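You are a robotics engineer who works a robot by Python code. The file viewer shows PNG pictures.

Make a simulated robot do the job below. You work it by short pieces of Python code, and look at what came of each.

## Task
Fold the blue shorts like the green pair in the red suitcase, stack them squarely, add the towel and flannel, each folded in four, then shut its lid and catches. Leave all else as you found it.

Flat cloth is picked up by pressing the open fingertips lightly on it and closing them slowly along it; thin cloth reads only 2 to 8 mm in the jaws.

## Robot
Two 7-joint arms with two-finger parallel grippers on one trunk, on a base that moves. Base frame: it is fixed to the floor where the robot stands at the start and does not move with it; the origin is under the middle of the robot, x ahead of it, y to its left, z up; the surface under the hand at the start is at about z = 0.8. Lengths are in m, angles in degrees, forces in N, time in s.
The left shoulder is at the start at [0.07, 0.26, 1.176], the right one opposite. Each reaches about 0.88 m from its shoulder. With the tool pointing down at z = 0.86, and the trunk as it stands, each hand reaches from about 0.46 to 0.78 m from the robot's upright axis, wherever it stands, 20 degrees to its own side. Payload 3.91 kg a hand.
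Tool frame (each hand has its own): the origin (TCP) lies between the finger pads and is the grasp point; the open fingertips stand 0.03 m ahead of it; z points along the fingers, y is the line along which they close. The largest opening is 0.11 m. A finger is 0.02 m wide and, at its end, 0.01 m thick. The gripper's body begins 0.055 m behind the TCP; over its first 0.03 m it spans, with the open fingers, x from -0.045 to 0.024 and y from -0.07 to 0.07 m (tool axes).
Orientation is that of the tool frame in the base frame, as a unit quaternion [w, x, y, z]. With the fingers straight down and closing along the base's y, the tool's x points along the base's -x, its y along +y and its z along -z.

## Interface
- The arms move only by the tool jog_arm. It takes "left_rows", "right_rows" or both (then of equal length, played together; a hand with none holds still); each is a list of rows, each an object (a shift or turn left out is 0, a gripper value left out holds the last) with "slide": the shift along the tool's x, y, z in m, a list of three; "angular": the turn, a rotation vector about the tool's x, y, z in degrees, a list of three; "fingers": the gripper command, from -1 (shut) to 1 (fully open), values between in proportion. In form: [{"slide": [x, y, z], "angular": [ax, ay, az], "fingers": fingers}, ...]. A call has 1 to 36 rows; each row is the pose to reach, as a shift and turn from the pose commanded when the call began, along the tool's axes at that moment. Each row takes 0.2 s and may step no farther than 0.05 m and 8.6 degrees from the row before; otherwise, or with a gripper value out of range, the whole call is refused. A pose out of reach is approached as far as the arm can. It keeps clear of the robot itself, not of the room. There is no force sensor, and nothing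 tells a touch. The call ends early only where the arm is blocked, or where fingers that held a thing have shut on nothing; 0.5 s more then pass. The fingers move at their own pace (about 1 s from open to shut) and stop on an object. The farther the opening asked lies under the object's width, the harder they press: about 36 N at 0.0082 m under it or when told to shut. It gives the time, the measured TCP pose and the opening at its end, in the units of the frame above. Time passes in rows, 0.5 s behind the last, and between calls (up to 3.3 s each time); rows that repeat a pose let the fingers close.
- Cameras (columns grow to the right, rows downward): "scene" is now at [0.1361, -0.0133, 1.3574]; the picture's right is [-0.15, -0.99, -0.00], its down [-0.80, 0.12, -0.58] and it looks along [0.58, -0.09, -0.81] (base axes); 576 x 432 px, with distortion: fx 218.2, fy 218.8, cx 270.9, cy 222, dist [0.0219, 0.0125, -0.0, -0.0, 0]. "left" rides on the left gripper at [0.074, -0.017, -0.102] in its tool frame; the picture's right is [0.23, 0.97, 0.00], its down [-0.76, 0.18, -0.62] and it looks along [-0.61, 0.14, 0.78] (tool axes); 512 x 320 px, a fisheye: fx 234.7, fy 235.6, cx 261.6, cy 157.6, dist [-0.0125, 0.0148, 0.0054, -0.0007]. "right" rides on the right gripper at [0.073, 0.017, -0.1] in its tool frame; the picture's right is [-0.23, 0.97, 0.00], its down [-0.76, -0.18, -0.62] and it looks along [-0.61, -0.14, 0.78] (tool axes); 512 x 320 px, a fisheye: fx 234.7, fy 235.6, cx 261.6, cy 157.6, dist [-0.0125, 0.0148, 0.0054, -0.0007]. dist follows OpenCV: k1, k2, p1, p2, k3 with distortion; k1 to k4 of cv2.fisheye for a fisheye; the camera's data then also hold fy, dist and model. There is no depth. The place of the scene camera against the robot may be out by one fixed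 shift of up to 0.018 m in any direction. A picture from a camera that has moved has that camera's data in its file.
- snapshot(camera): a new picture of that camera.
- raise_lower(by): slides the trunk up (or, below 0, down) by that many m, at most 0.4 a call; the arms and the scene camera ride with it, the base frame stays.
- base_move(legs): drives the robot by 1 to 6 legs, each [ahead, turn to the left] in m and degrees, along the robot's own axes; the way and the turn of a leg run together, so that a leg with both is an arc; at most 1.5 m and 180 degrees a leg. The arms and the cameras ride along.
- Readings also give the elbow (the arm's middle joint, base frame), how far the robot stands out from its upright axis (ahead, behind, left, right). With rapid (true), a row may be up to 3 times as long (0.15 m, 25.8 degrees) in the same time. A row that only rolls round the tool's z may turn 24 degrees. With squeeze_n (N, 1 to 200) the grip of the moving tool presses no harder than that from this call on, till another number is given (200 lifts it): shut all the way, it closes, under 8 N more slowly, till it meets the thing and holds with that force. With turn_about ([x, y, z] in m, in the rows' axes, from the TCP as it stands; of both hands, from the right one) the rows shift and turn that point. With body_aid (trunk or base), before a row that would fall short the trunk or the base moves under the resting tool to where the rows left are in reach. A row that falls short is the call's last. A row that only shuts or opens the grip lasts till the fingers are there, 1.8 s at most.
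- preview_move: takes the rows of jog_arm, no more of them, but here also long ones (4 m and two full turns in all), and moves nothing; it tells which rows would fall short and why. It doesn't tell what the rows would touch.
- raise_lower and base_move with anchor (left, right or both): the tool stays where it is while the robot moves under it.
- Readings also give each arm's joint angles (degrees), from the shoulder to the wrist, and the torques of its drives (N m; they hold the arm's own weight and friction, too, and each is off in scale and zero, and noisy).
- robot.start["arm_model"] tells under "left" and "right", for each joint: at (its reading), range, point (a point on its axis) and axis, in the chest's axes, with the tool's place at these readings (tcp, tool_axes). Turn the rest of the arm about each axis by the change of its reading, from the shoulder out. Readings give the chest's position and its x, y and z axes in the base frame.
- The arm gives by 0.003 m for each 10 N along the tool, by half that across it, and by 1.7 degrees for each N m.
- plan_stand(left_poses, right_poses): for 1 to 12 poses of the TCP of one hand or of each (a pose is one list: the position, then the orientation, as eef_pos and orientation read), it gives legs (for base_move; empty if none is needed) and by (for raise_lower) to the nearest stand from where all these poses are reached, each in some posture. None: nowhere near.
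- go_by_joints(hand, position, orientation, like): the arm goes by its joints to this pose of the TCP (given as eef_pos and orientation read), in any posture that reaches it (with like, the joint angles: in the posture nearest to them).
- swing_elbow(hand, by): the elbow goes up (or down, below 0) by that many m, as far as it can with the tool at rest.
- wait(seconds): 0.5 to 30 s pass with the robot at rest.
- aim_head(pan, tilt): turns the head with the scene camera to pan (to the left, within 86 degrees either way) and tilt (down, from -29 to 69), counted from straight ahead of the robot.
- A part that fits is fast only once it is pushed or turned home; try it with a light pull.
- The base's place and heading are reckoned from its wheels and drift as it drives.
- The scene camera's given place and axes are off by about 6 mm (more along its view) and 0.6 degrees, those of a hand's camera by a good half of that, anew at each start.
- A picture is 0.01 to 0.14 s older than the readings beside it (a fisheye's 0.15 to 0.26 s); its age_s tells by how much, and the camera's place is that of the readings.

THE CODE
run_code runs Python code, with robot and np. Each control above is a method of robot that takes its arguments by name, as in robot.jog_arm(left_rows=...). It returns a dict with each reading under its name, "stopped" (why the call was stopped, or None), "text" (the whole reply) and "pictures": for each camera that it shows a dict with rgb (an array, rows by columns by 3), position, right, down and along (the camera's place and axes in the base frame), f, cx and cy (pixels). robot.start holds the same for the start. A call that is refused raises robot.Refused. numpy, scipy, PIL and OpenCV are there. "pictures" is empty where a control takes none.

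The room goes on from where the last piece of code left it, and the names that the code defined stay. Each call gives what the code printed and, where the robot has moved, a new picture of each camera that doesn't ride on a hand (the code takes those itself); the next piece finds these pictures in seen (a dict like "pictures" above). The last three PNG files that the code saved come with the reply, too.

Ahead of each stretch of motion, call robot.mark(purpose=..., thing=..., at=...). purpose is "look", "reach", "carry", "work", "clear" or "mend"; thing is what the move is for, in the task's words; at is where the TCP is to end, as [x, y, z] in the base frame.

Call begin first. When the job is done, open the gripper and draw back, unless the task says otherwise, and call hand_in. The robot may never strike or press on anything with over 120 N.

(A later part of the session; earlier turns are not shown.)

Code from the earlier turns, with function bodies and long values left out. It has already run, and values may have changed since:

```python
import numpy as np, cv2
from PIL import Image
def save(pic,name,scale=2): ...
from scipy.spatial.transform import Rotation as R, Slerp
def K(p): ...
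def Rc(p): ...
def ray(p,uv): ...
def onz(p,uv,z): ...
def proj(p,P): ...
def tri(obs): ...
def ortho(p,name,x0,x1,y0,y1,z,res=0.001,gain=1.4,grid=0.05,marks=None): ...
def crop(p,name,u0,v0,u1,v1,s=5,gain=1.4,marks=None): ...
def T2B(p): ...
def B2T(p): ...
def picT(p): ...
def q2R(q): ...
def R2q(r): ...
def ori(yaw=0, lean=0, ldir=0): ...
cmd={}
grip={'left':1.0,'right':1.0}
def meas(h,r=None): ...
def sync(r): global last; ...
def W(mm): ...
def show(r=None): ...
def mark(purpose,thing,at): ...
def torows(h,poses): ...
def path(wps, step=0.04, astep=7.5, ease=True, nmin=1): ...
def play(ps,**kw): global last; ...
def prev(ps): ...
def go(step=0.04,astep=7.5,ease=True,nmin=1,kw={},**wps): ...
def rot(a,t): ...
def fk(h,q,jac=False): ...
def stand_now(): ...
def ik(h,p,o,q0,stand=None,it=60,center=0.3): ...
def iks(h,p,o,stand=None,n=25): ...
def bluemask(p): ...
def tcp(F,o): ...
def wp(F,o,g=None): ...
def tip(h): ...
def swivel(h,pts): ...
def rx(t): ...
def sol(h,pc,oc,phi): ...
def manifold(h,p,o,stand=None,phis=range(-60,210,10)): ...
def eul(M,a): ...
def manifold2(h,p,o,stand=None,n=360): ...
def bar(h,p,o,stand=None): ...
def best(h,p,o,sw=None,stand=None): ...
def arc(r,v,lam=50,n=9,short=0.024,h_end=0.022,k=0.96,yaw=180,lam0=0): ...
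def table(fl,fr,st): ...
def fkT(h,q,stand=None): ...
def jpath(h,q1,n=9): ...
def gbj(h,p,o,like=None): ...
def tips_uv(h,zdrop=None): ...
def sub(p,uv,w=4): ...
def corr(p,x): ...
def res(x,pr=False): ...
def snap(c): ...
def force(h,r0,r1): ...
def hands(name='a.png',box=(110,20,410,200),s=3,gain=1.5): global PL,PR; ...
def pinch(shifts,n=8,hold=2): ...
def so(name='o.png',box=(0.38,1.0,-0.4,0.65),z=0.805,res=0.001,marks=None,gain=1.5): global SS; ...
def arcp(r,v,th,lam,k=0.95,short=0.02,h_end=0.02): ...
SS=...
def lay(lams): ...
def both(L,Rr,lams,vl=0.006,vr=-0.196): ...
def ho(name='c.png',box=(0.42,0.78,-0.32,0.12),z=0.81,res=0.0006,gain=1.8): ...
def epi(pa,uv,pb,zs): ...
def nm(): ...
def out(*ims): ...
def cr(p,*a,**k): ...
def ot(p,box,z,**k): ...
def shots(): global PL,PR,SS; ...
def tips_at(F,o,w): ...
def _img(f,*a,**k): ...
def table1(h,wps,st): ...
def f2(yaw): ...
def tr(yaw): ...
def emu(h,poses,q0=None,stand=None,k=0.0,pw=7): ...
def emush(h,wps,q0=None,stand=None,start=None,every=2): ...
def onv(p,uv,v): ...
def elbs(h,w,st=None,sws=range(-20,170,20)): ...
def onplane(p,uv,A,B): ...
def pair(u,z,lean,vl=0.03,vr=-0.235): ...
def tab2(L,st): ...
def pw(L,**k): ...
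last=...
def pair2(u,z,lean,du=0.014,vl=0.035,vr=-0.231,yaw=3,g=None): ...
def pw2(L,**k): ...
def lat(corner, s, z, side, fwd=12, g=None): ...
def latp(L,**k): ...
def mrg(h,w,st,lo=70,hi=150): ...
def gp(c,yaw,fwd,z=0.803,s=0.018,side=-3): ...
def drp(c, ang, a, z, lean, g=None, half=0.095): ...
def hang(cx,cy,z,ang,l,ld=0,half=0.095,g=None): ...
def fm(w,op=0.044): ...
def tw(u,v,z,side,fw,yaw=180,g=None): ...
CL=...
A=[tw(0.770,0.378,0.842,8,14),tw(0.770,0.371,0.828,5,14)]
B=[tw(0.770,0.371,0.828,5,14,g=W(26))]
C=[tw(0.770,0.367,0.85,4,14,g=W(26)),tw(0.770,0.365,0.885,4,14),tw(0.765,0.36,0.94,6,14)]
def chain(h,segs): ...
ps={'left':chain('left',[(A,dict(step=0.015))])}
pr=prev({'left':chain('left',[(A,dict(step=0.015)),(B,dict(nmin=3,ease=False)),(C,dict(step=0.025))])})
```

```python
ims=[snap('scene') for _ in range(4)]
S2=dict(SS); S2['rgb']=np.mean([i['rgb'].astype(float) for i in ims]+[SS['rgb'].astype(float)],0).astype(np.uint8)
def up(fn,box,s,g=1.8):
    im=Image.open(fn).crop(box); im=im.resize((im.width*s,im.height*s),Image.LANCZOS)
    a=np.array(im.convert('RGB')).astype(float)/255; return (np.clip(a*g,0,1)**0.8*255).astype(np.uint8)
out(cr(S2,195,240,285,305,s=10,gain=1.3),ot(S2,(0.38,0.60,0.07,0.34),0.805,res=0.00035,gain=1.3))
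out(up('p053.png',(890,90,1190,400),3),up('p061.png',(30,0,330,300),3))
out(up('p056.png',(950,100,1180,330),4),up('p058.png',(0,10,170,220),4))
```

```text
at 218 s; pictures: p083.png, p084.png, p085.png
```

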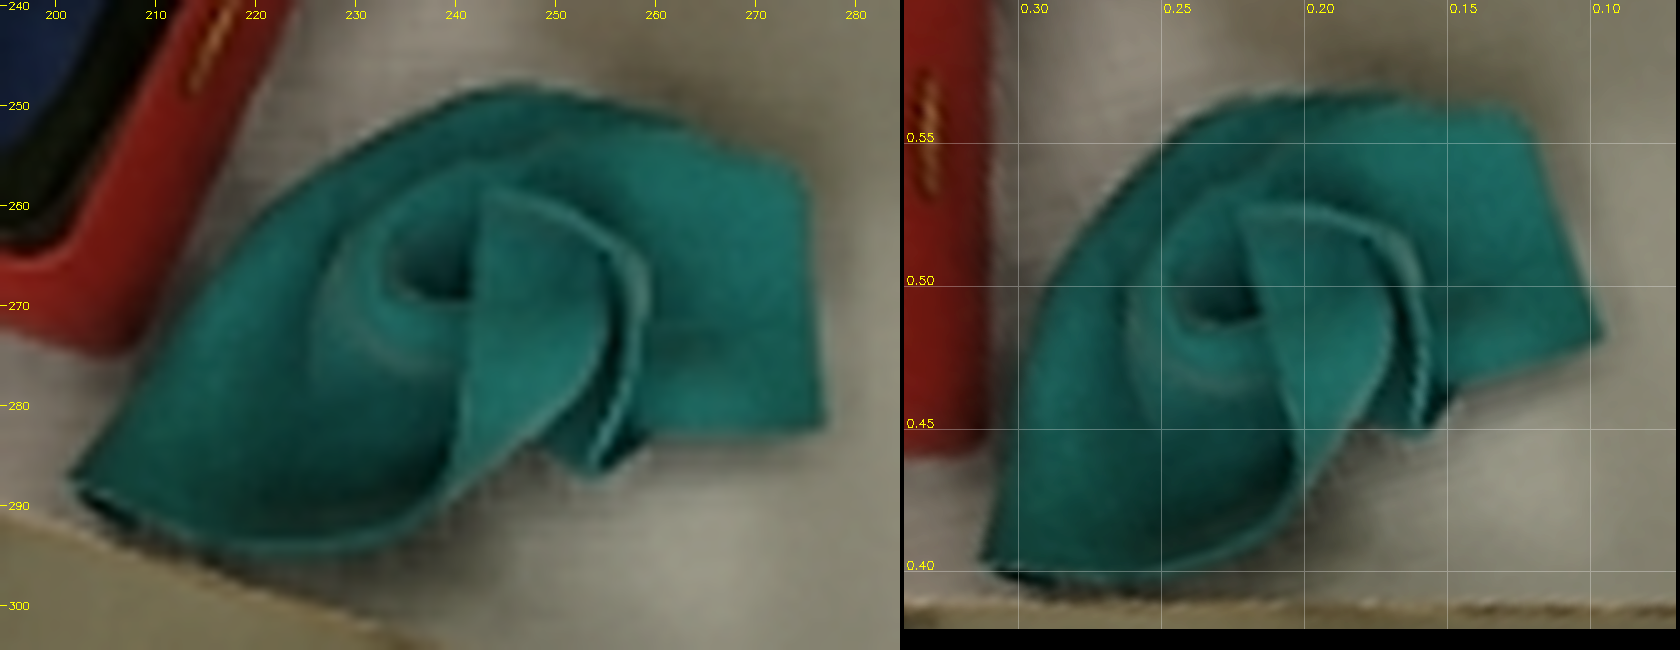

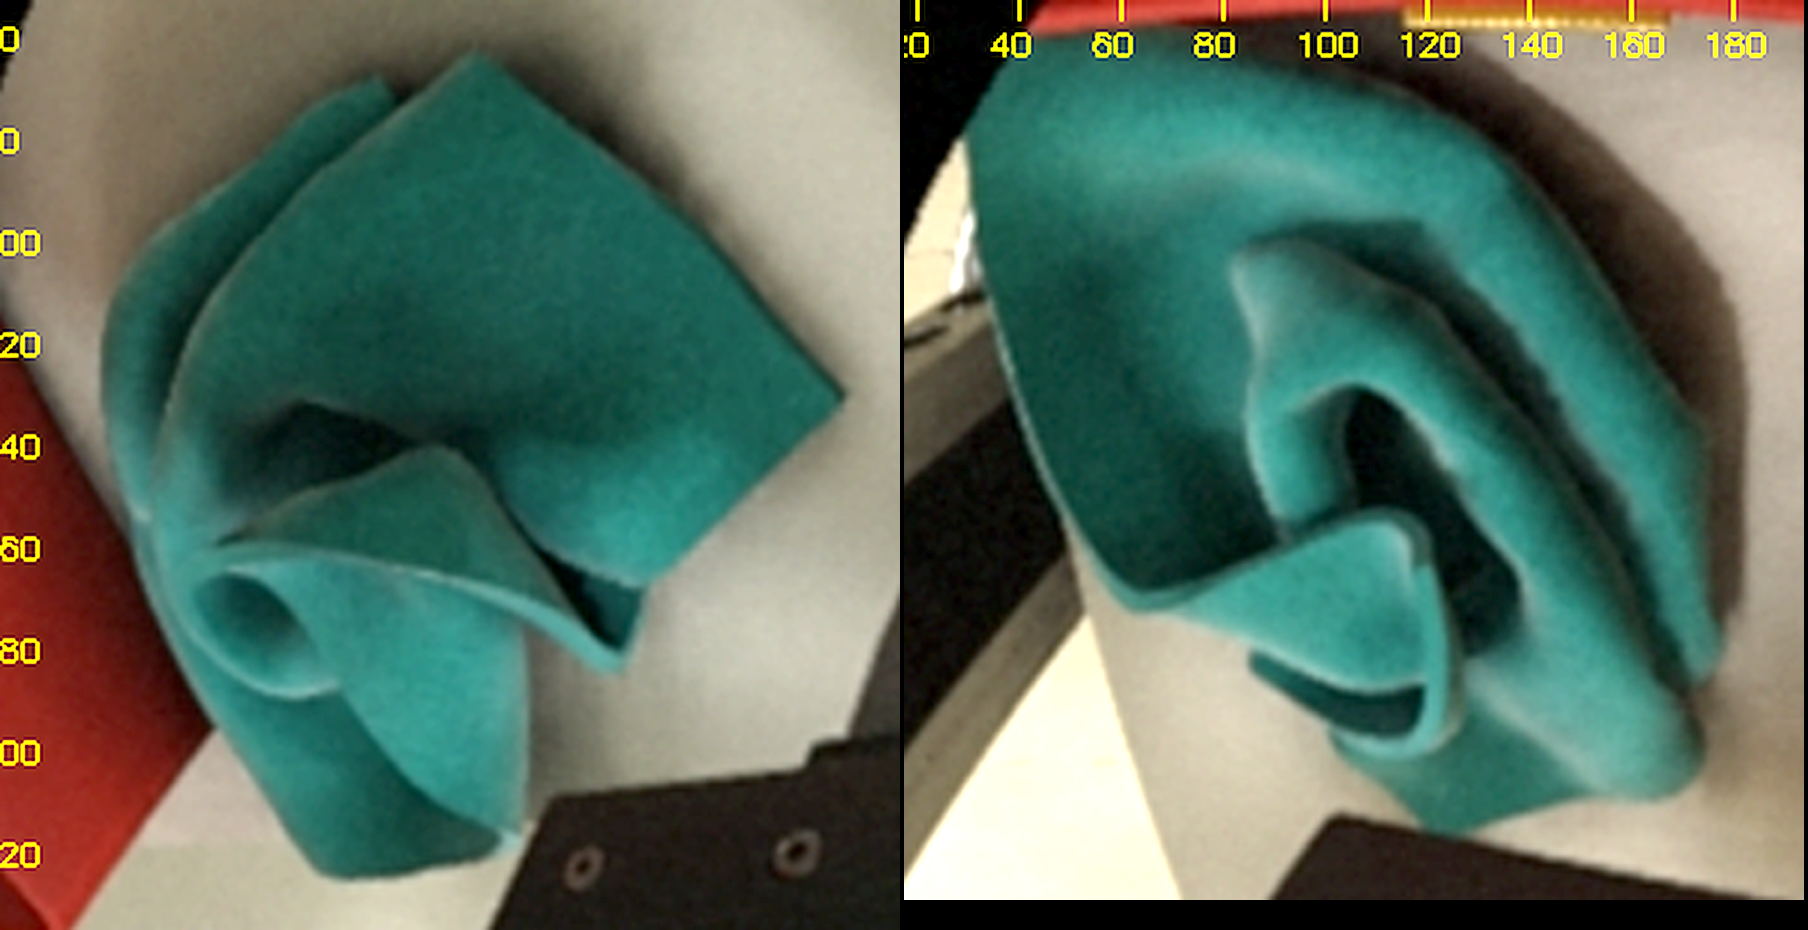

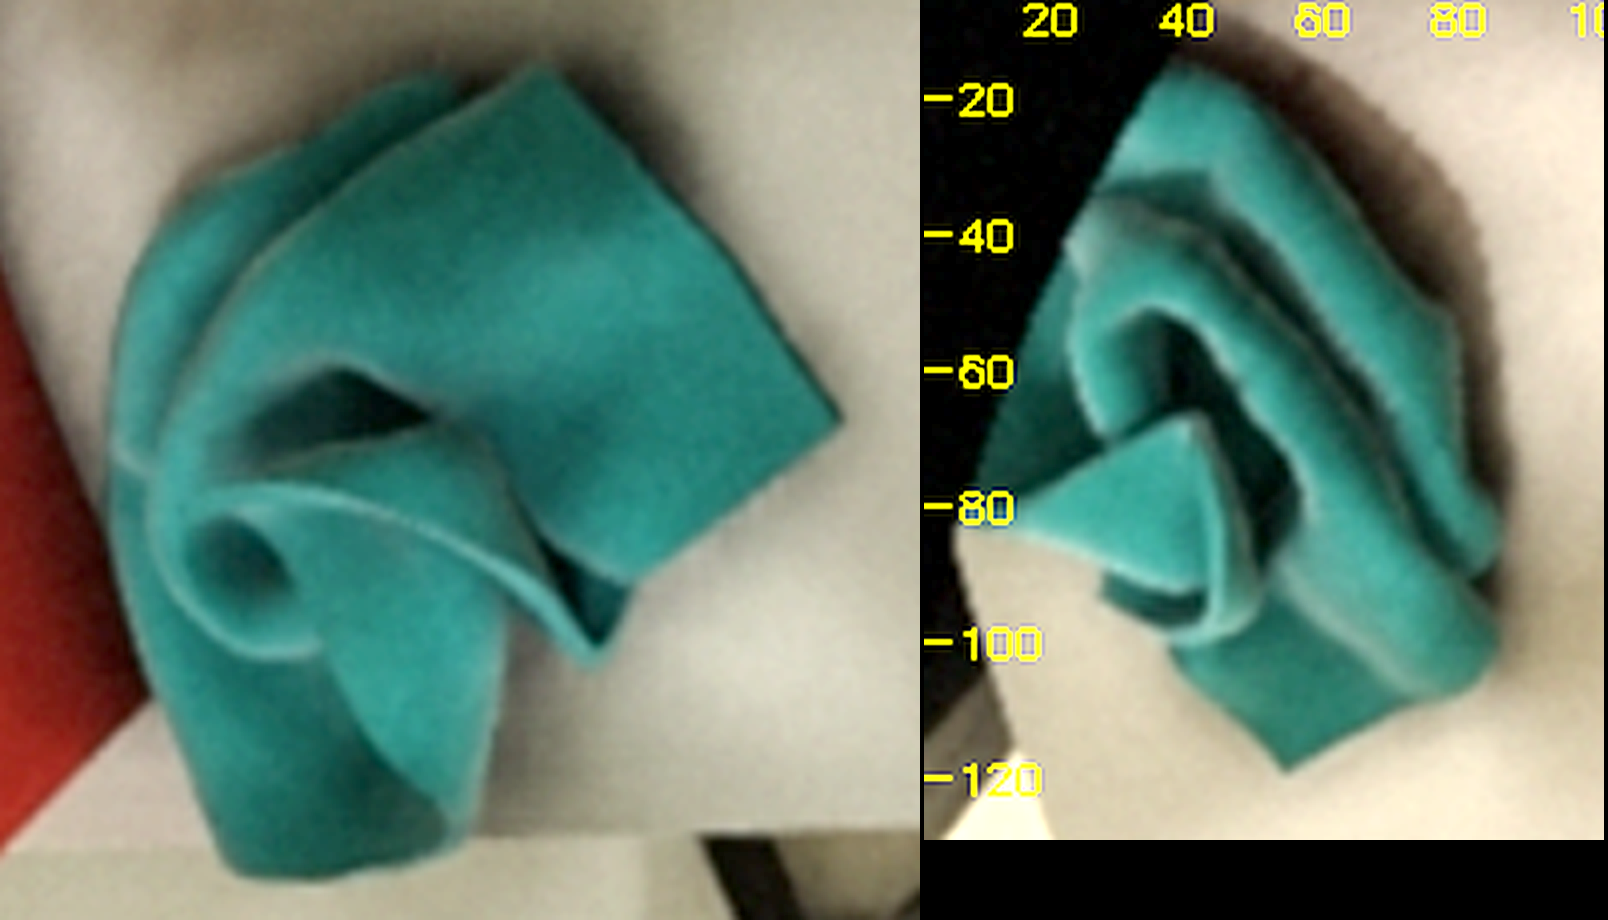

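```python
hL=[wp((0.70,0.31,0.95),ori(205,10,0),W(50)),wp((0.58,0.26,0.945),ori(250,4,0)),wp((0.515,0.225,0.925),ori(270,5,-90))]
hR=[wp((0.505,-0.03,0.93),ori(287,5,70)),wp((0.50,-0.015,0.905),ori(289,8,90)),wp((0.495,0.0,0.885),ori(290,12,100))]
ps=path({'left':hL,'right':hR}); pr=prev(ps); emush('left',hL,every=4); emush('right',hR,every=4)
if 'every row' in pr['text']:
    mark('reach','flannel',hL[-1][0]); play(ps); show(); shots()
    out(cr(PL,100,0,420,200,s=4,gain=1.5))
    out(cr(PR,0,0,512,320,s=1.7),cr(SS,195,220,305,305,s=8,gain=1.3))
```

```text
14 rows: every row is in reach
[0.75 0.35 0.97] [  93.   27. -111.   84.  -66.   -9.  -36.] elb [0.53 0.48 1.31] w5 [0.7  0.33 1.23] err 0.000
[0.68 0.3  0.98] [  91.   30. -105.  100.  -72.  -10.    4.] elb [0.52 0.5  1.3 ] w5 [0.65 0.31 1.24] err 0.000
[0.61 0.27 0.98] [  91.   29. -105.  114.  -76.  -11.   47.] elb [0.53 0.49 1.3 ] w5 [0.6  0.27 1.24] err 0.000
[0.53 0.23 0.96] [  88.   27. -106.  127.  -73.  -13.   89.] elb [0.53 0.48 1.28] w5 [0.54 0.25 1.22] err 0.000
[0.52 0.23 0.95] [  87.   27. -107.  128.  -72.  -13.   93.] elb [0.53 0.48 1.28] w5 [0.53 0.25 1.22] err 0.000
[ 0.51 -0.04  0.97] [  96.   10. -115.  133.  -67.  -15.  -70.] elb [ 0.63 -0.22  1.33] w5 [ 0.51 -0.04  1.23] err 0.000
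[ 0.5  -0.01  0.91] [  84.   14. -115.  127.  -59.  -23.  -88.] elb [ 0.63 -0.25  1.25] w5 [ 0.53 -0.05  1.17] err 0.000
left p [0.515  0.2284 0.9553] err [0.  0.8 0.4] z [-0.   -0.09 -1.  ] y [ 1.  0. -0.] w 0.0486 q [89.8, 26.2, -110.6, 128.4, -68.6, -13.1, 93.3] elb [0.53 0.47 1.29]
right p [ 0.4965 -0.0048  0.9144] err [0.4 1.3 0.1] z [-0.04  0.2  -0.98] y [0.94 0.33 0.04] w 0.0441 q [84.4, 13.7, -115.4, 126.2, -58.7, -22.9, -87.9] elb [ 0.63 -0.24  1.25]
base [0.156 0.028] 6.0 chest z 1.3029 t 221.2 stopped None
at 221 s; pictures: scene, p086.png, p087.png
```

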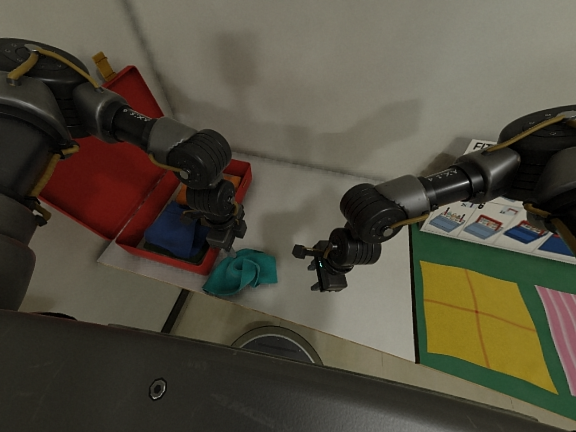

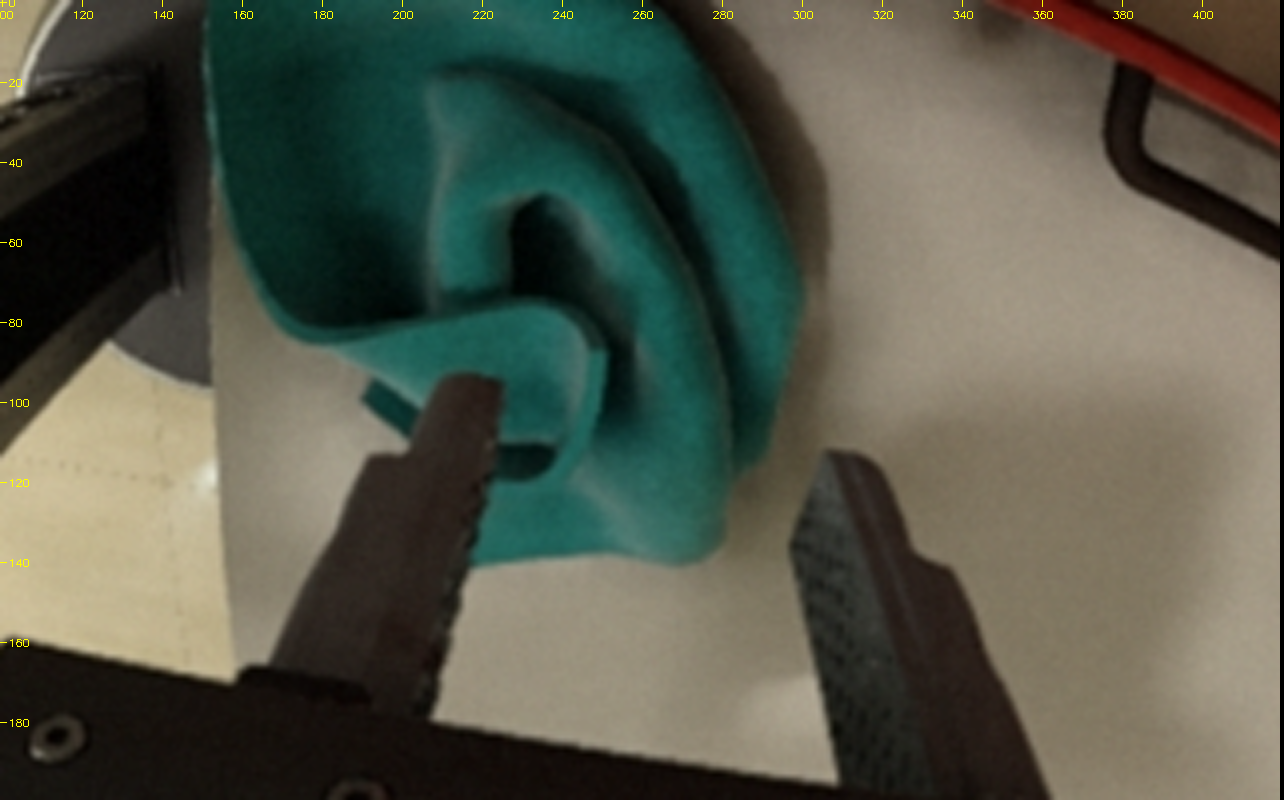

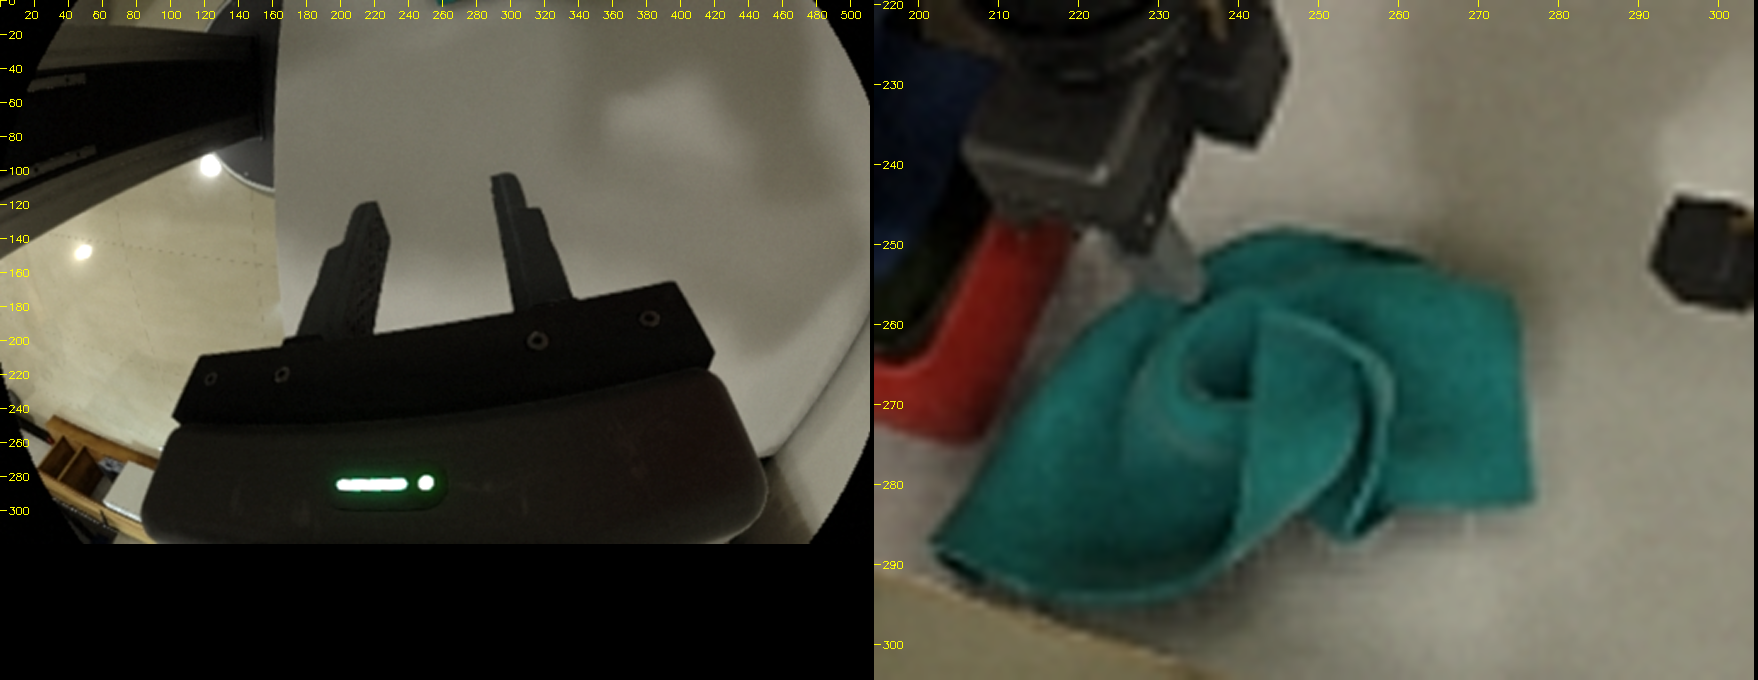

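```python
def epi(pa,uva,pb,zs): 
    return [(round(z,3),onz(pa,[uva],z)[0].round(3).tolist(),np.array(proj(pb,onz(pa,[uva],z))).round(1).tolist()) for z in zs]
for uv in [(249,87),(234,76),(205,80),(180,84),(246,106),(232,118),(192,98)]:
    print(uv); 
    for e in epi(PL,uv,SS,[0.82,0.84,0.86,0.88]): print('   ',e)
mk=[tuple(onz(PL,[uv],z)[0]) for uv in [(249,87),(234,76),(180,84),(232,118)] for z in np.arange(0.82,0.9,0.02)]
out(cr(S2,220,245,270,295,s=16,gain=1.4,marks=mk),cr(PL,170,50,280,150,s=8,gain=1.6))
```

```text
(249, 87)
    (0.82, [0.507, 0.194, 0.82], [[249.1, 264.7]])
    (0.84, [0.506, 0.204, 0.84], [[245.3, 261.7]])
    (0.86, [0.505, 0.214, 0.86], [[241.4, 258.6]])
    (0.88, [0.504, 0.224, 0.88], [[237.2, 255.4]])
(234, 76)
    (0.82, [0.489, 0.203, 0.82], [[244.4, 269.2]])
    (0.84, [0.49, 0.212, 0.84], [[240.9, 265.9]])
    (0.86, [0.49, 0.222, 0.86], [[237.2, 262.4]])
    (0.88, [0.491, 0.231, 0.88], [[233.4, 258.8]])
(205, 80)
    (0.82, [0.459, 0.192, 0.82], [[244.3, 279.3]])
    (0.84, [0.462, 0.203, 0.84], [[240.7, 275.2]])
    (0.86, [0.466, 0.213, 0.86], [[237.0, 271.0]])
    (0.88, [0.469, 0.223, 0.88], [[233.2, 266.5]])
(180, 84)
    (0.82, [0.431, 0.183, 0.82], [[244.2, 289.2]])
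    (0.84, [0.437, 0.194, 0.84], [[240.5, 284.3]])
    (0.86, [0.443, 0.205, 0.86], [[236.8, 279.2]])
    (0.88, [0.449, 0.216, 0.88], [[232.9, 273.9]])
(246, 106)
    (0.82, [0.508, 0.17, 0.82], [[256.5, 266.3]])
    (0.84, [0.507, 0.182, 0.84], [[252.2, 263.2]])
    (0.86, [0.506, 0.194, 0.86], [[247.7, 260.0]])
    (0.88, [0.505, 0.206, 0.88], [[243.1, 256.6]])
(232, 118)
    (0.82, [0.495, 0.15, 0.82], [[261.3, 271.8]])
    (0.84, [0.495, 0.164, 0.84], [[256.6, 268.3]])
    (0.86, [0.496, 0.178, 0.86], [[251.7, 264.6]])
    (0.88, [0.496, 0.192, 0.88], [[246.6, 260.8]])
(192, 98)
    (0.82, [0.446, 0.167, 0.82], [[250.8, 285.7]])
    (0.84, [0.45, 0.179, 0.84], [[246.7, 281.1]])
    (0.86, [0.455, 0.192, 0.86], [[242.5, 276.3]])
    (0.88, [0.46, 0.204, 0.88], [[238.1, 271.3]])
at 221 s; pictures: p088.png
```

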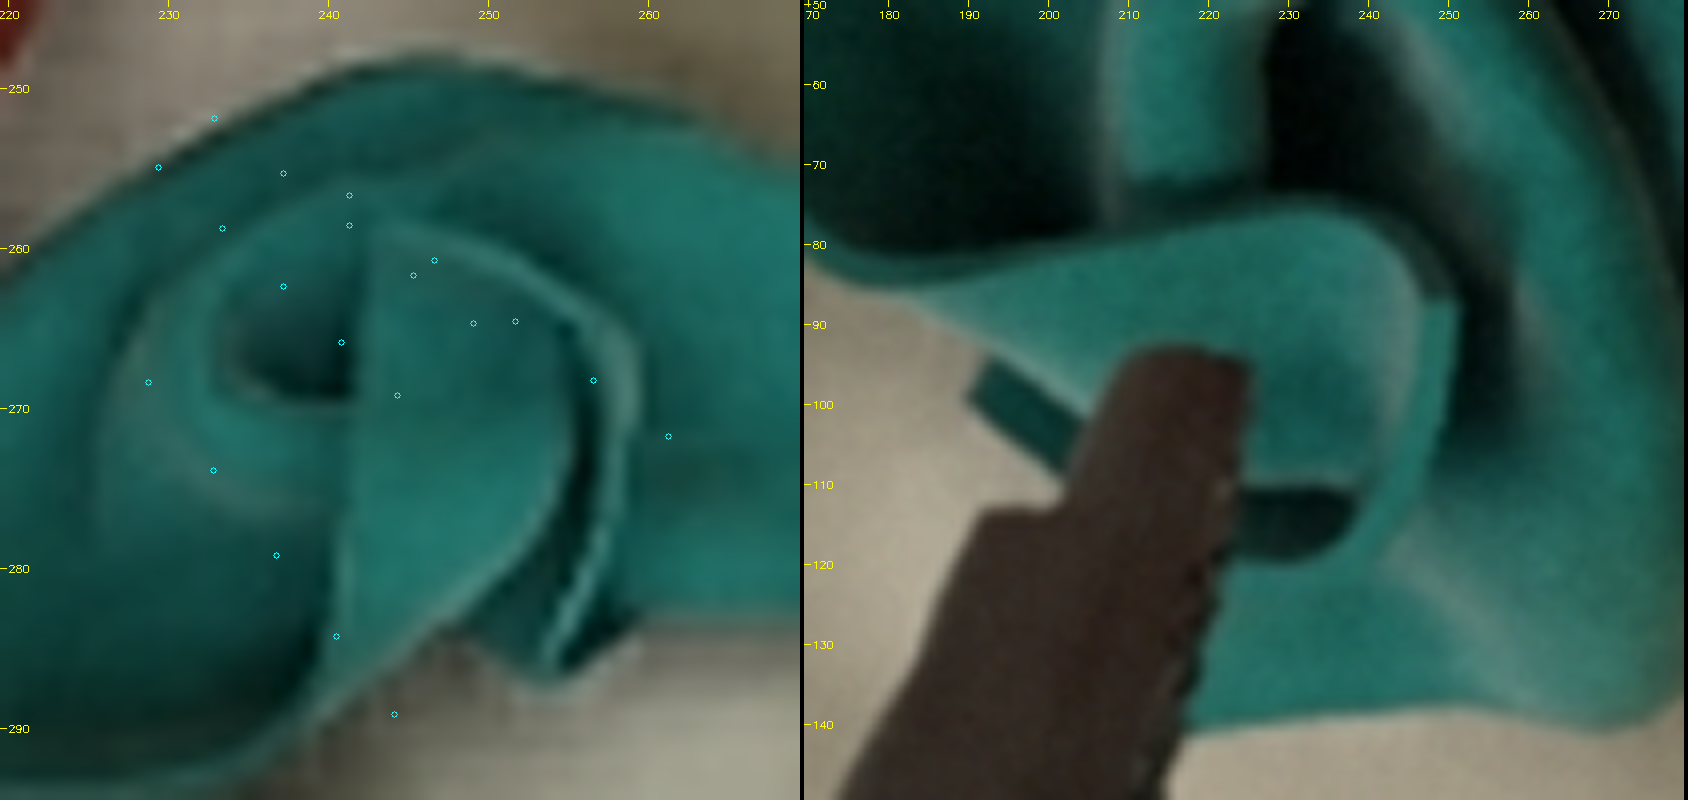

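```python
oB=ori(270,6,-90)
wB=wp((0.505,0.199,0.839),oB,W(27))
mark('reach','flannel',wB[0])
go(left=[wp((0.507,0.205,0.885),oB,W(28)),wp((0.505,0.201,0.868),oB,W(27))],step=0.025); P0=snap('left'); S0=snap('scene')
print(tri([(PL,(249,87)),(P0,(262,100))]))
out(cr(P0,170,20,340,190,s=5,gain=1.6,marks=[(0.506,0.212,0.857)]+fm(wB,0.027)),cr(S0,215,235,275,295,s=14,gain=1.4))
```

```text
(array([0.50395336, 0.21276152, 0.8607239 ]), [0.0017, 0.0017])
at 222 s; pictures: scene, p089.png
```

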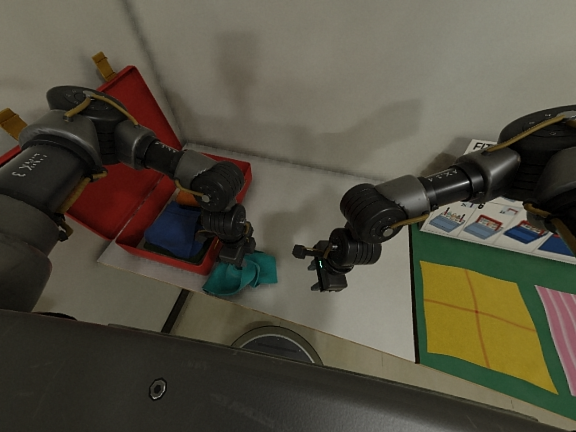

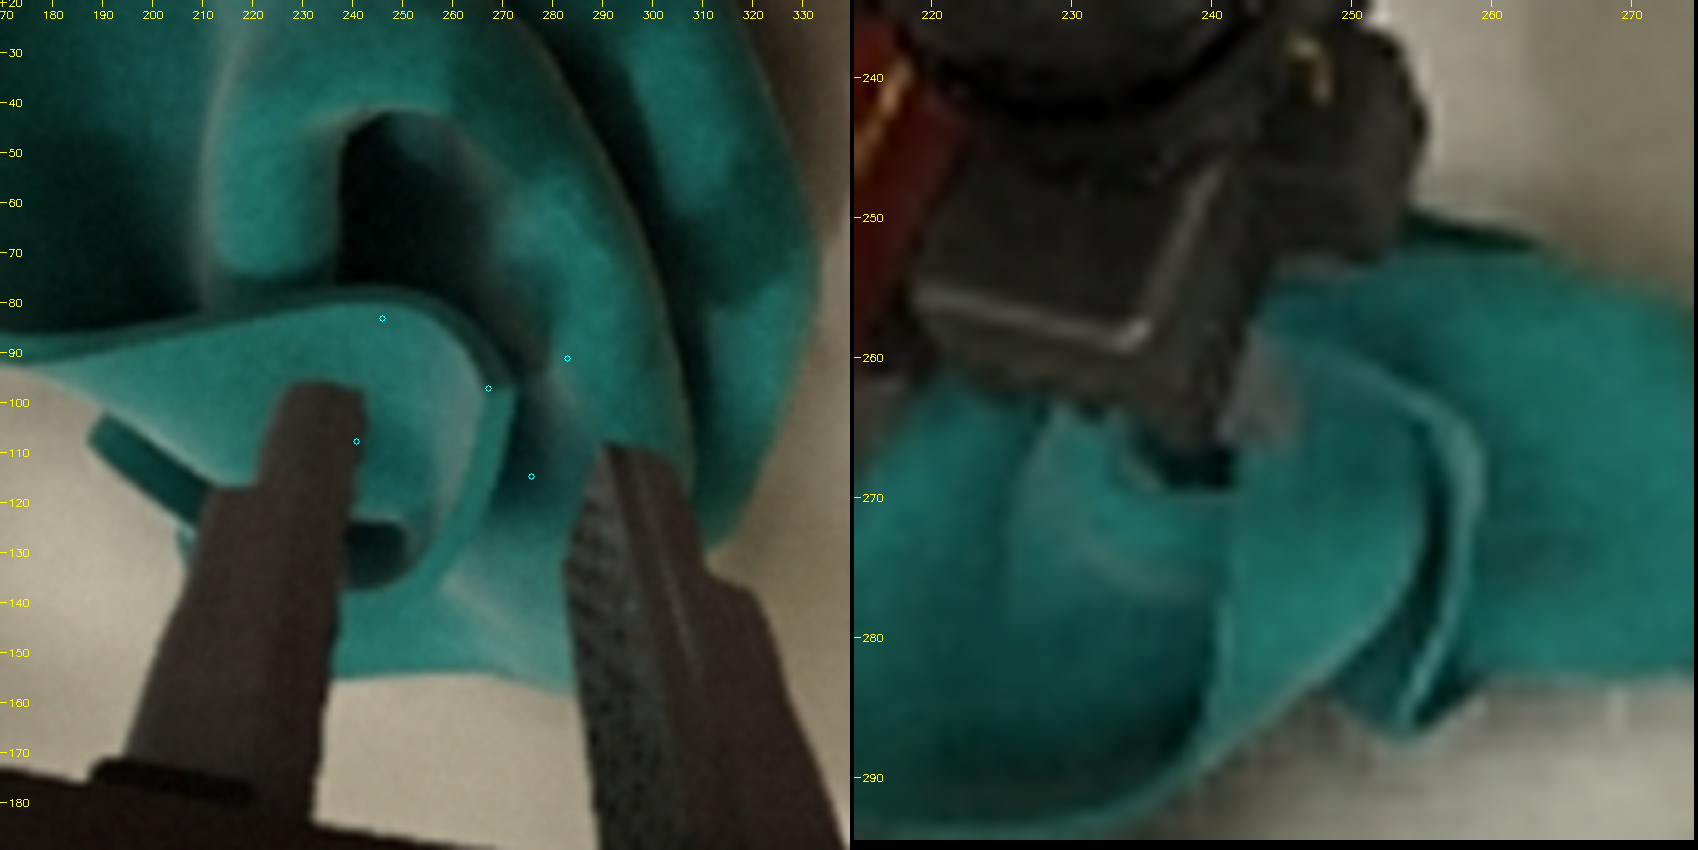

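```python
print(tri([(PL,(235,48)),(P0,(248,42))]),tri([(PL,(249,87)),(P0,(269,97))]),tri([(PL,(207,20)),(SS,(228,265))]))
wB=wp((0.5035,0.200,0.841),oB,W(22))
go(left=[wB],step=0.012)
mark('work','flannel',wB[0])
pinch({'left':(0.0,0,0)},n=3,hold=2); show(); P1=snap('left')
w=wp((0.515,0.215,0.872),oB)
go(left=[w],step=0.015); show(); shots()
out(cr(P1,170,20,340,190,s=5,gain=1.6),cr(PL,170,20,340,190,s=5,gain=1.6))
out(cr(SS,195,220,305,305,s=8,gain=1.3))
```

```text
(array([0.48669453, 0.24612249, 0.8591285 ]), [0.0004, 0.0004]) (array([0.50483005, 0.21998026, 0.87140947]), [0.0004, 0.0004]) (array([0.46821549, 0.25605778, 0.85270718]), [0.0128, 0.0128])
left p [0.5035 0.2035 0.8702] err [ 0.   0.4 -0.6] z [ 0.   -0.1  -0.99] y [1. 0. 0.] w 0.0027 q [77.5, 22.7, -113.3, 119.4, -64.0, -23.6, 86.4] elb [0.53 0.45 1.21]
right p [ 0.4967 -0.0052  0.9143] err [ 0.6  1.  -0. ] z [-0.03  0.2  -0.98] y [0.94 0.33 0.04] w 0.0441 q [84.4, 13.7, -115.4, 126.2, -58.7, -23.0, -87.9] elb [ 0.63 -0.24  1.25]
base [0.156 0.028] 6.0 chest z 1.303 t 226.0 stopped None
left p [0.5152 0.2189 0.9013] err [ 0.2  0.7 -0.5] z [ 0.   -0.1  -0.99] y [1. 0. 0.] w 0.0027 q [82.3, 25.3, -112.6, 122.1, -64.9, -19.3, 86.9] elb [0.53 0.47 1.24]
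right p [ 0.4967 -0.0051  0.9143] err [ 0.6  1.1 -0. ] z [-0.03  0.2  -0.98] y [0.94 0.33 0.04] w 0.0441 q [84.4, 13.7, -115.4, 126.3, -58.8, -22.9, -87.9] elb [ 0.63 -0.24  1.25]
base [0.156 0.028] 6.0 chest z 1.3027 t 227.3 stopped None
at 227 s; pictures: scene, p090.png, p091.png
```

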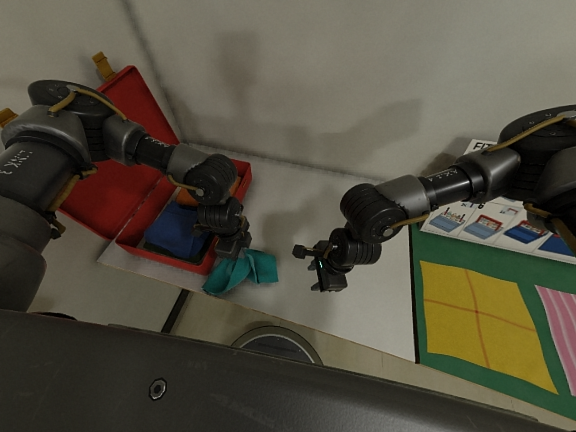

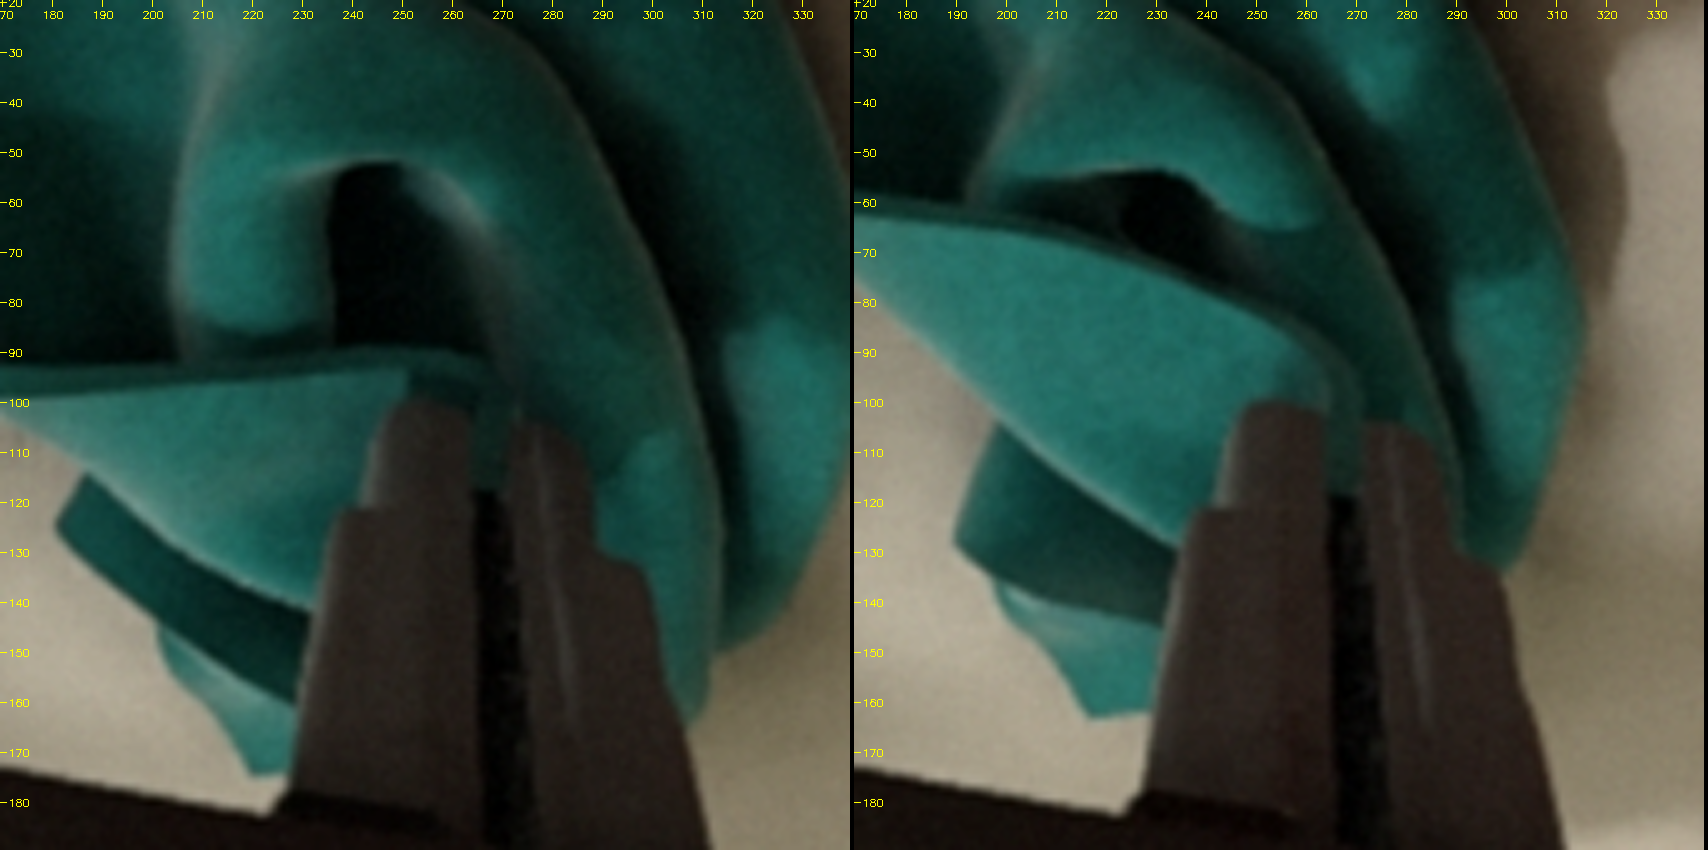

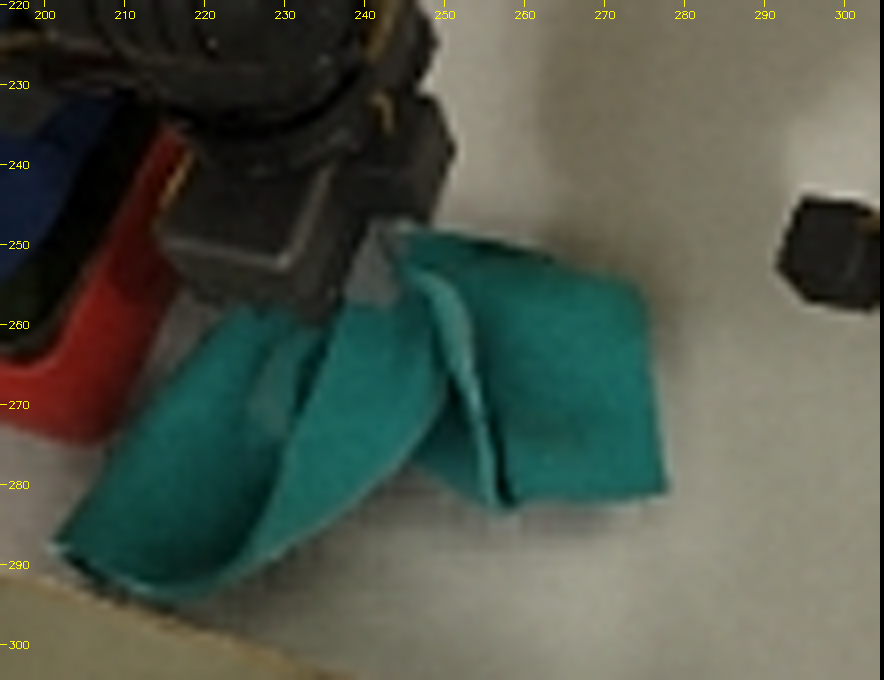

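```python
def az(a): return np.array([np.cos(np.radians(a)),np.sin(np.radians(a)),0.])
def gA(A,a,z,op=0.036,inn=0.015,out_=0.004,tilt=4,lean=16,g=None):
    # A corner; a: azimuth pointing into the cloth across the held edge; the held edge runs along a+90
    F=np.array([A[0],A[1],0])+az(a+90)*inn+az(a)*(op/2-out_); F[2]=z
    o=R.from_rotvec(-az(a+90)*np.radians(tilt))*ori(270+a,lean,a+90)
    return wp(F,o,g)
A=(0.487,0.096)
w=gA(A,20,0.83,g=W(36)); print(w[1].as_matrix().round(2))
hR=[wp((0.495,0.06,0.865),ori(290,15,105),W(36)),w]
hL=[wp((0.518,0.223,0.875),ori(270,13,-90)),wp((0.52,0.228,0.878),ori(270,18,-90))]
ps=path({'left':hL,'right':hR},step=0.025); pr=prev(ps); emush('right',hR+[gA(A,20,0.803)],every=2); emush('left',hL)
if 'every row' in pr['text']:
    mark('reach','flannel',gA(A,20,0.803)[0]); play(ps); show(); shots()
    out(cr(PR,130,0,400,200,s=4,gain=1.5,marks=fm(gA(A,20,0.803),0.036)),ot(PR,(0.42,0.58,0.05,0.2),0.803,res=0.00025,gain=1.5,marks=fm(gA(A,20,0.803),0.036)))
    out(cr(PL,100,0,420,200,s=3,gain=1.5),cr(SS,195,200,335,305,s=6,gain=1.3))
```

```text
[[-0.35  0.94 -0.03]
 [ 0.9   0.34  0.28]
 [ 0.27  0.07 -0.96]]
7 rows: every row is in reach
[0.5  0.01 0.91] [  83.   12. -115.  123.  -58.  -22.  -89.] elb [ 0.63 -0.23  1.24] w5 [ 0.54 -0.03  1.16] err 0.000
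[0.5  0.09 0.88] [  78.    3. -113.  111.  -55.  -23.  -94.] elb [ 0.62 -0.18  1.21] w5 [0.54 0.03 1.13] err 0.000
[0.5  0.11 0.83] [  72.    2. -116.  103.  -50.  -25. -101.] elb [ 0.61 -0.17  1.17] w5 [0.54 0.04 1.08] err 0.000
[0.52 0.22 0.9 ] [  82.   29. -112.  122.  -62.  -19.   82.] elb [0.52 0.49 1.24] w5 [0.54 0.27 1.16] err 0.000
[0.52 0.24 0.91] [  79.   38. -109.  122.  -54.  -15.   70.] elb [0.48 0.54 1.23] w5 [0.54 0.33 1.16] err 0.000
left p [0.5204 0.2378 0.9062] err [ 0.4  0.5 -0.3] z [-0.   -0.31 -0.95] y [ 1.  0. -0.] w 0.0027 q [79.0, 38.6, -108.9, 121.9, -54.1, -15.1, 69.9] elb [0.48 0.54 1.23]
right p [0.4959 0.1074 0.8577] err [-0.1  0.9 -1.1] z [-0.03  0.28 -0.96] y [0.94 0.34 0.06] w 0.0369 q [75.0, 1.2, -114.0, 106.2, -53.3, -24.0, -96.5] elb [ 0.61 -0.16  1.19]
base [0.156 0.028] 6.0 chest z 1.3027 t 229.3 stopped None
at 229 s; pictures: scene, p092.png, p093.png
```

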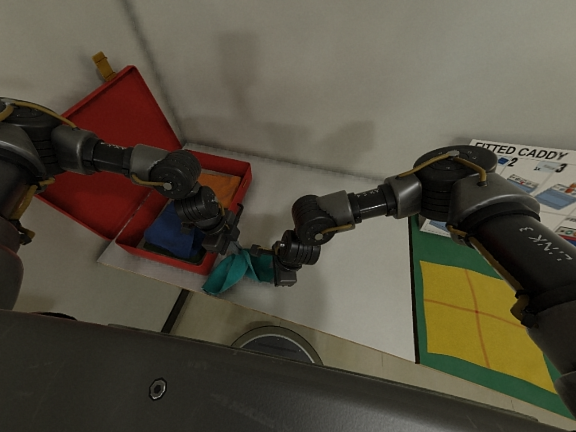

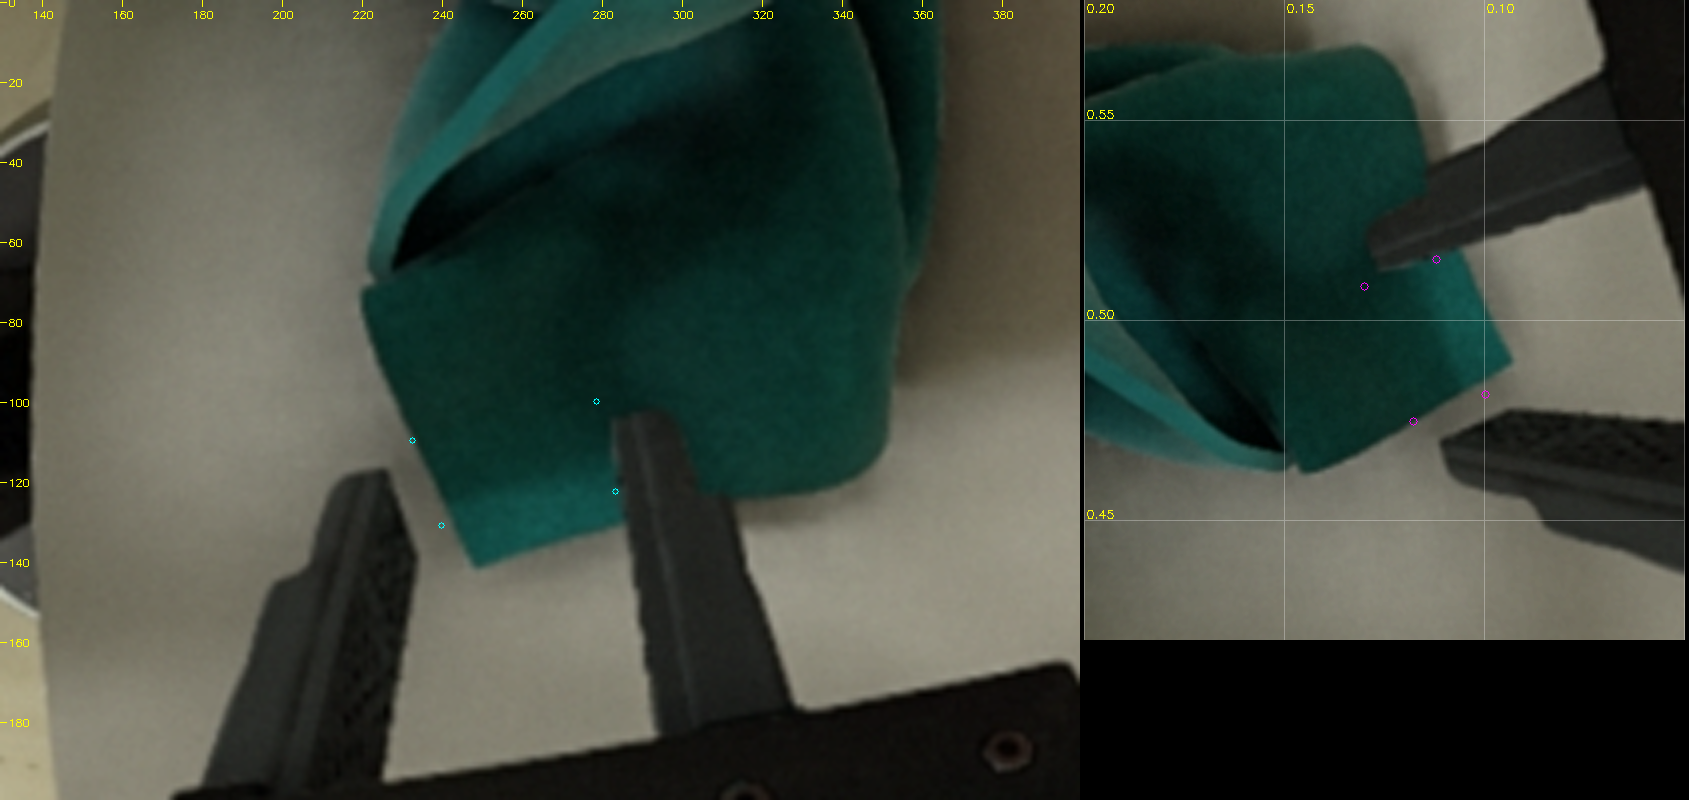

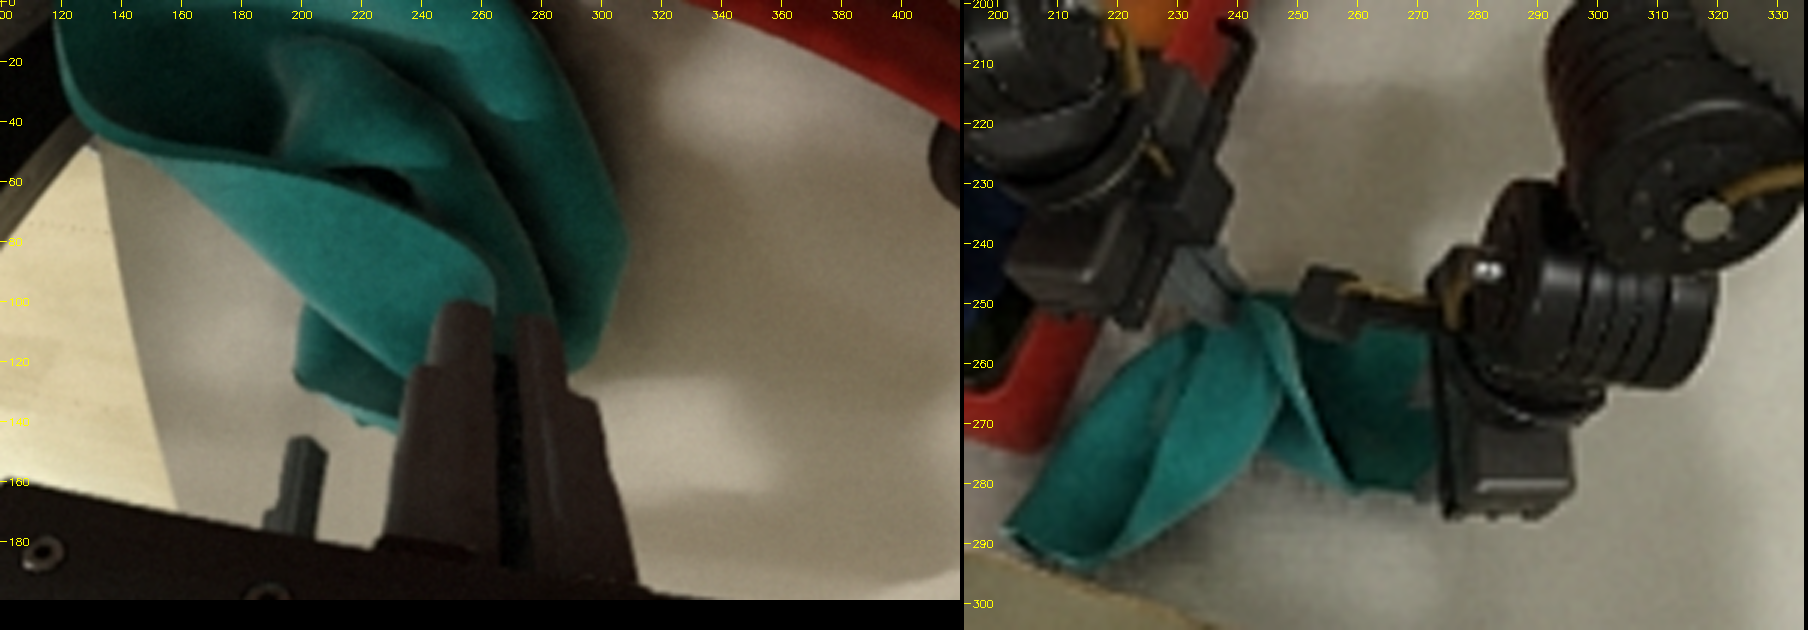

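```python
A=(0.490,0.093)
wA=gA(A,26,0.8035,out_=0.005,inn=0.016)
mark('reach','flannel',wA[0]); r0=last
go(right=[gA(A,26,0.815,out_=0.005,inn=0.016),wA],step=0.012); print(force('right',r0,last)); show(); P0=snap('right')
mark('work','flannel',wA[0]+az(26)*0.015)
pinch({'right':az(26)*0.015+[0,0,-0.0005]},n=7); show(); shots()
out(cr(P0,170,20,340,190,s=5,gain=1.6),cr(PR,170,20,340,190,s=5,gain=1.6))
```

```text
[ 0.3 -1.5  6.6]
left p [0.5203 0.2377 0.9062] err [ 0.3  0.4 -0.3] z [-0.   -0.31 -0.95] y [ 1. -0. -0.] w 0.0027 q [79.0, 38.5, -108.9, 121.9, -54.1, -15.1, 69.9] elb [0.48 0.54 1.23]
right p [0.4966 0.1054 0.8334] err [0.2 0.6 1.1] z [-0.06  0.27 -0.96] y [0.9  0.44 0.07] w 0.0357 q [72.9, 1.4, -116.1, 102.3, -49.9, -22.5, -106.9] elb [ 0.61 -0.17  1.18]
base [0.156 0.028] 6.0 chest z 1.3028 t 230.8 stopped None
left p [0.5199 0.2377 0.9065] err [-0.1  0.4 -0. ] z [-0.   -0.31 -0.95] y [ 1. -0. -0.] w 0.0027 q [79.1, 38.5, -108.9, 121.9, -54.1, -15.1, 69.9] elb [0.48 0.54 1.23]
right p [0.5095 0.112  0.8338] err [-0.4  0.7  2. ] z [-0.06  0.28 -0.96] y [0.9  0.44 0.07] w 0.0068 q [73.2, 1.2, -115.6, 99.7, -49.3, -20.4, -108.9] elb [ 0.61 -0.16  1.18]
base [0.156 0.028] 6.0 chest z 1.3027 t 232.7 stopped None
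at 233 s; pictures: scene, p094.png
```

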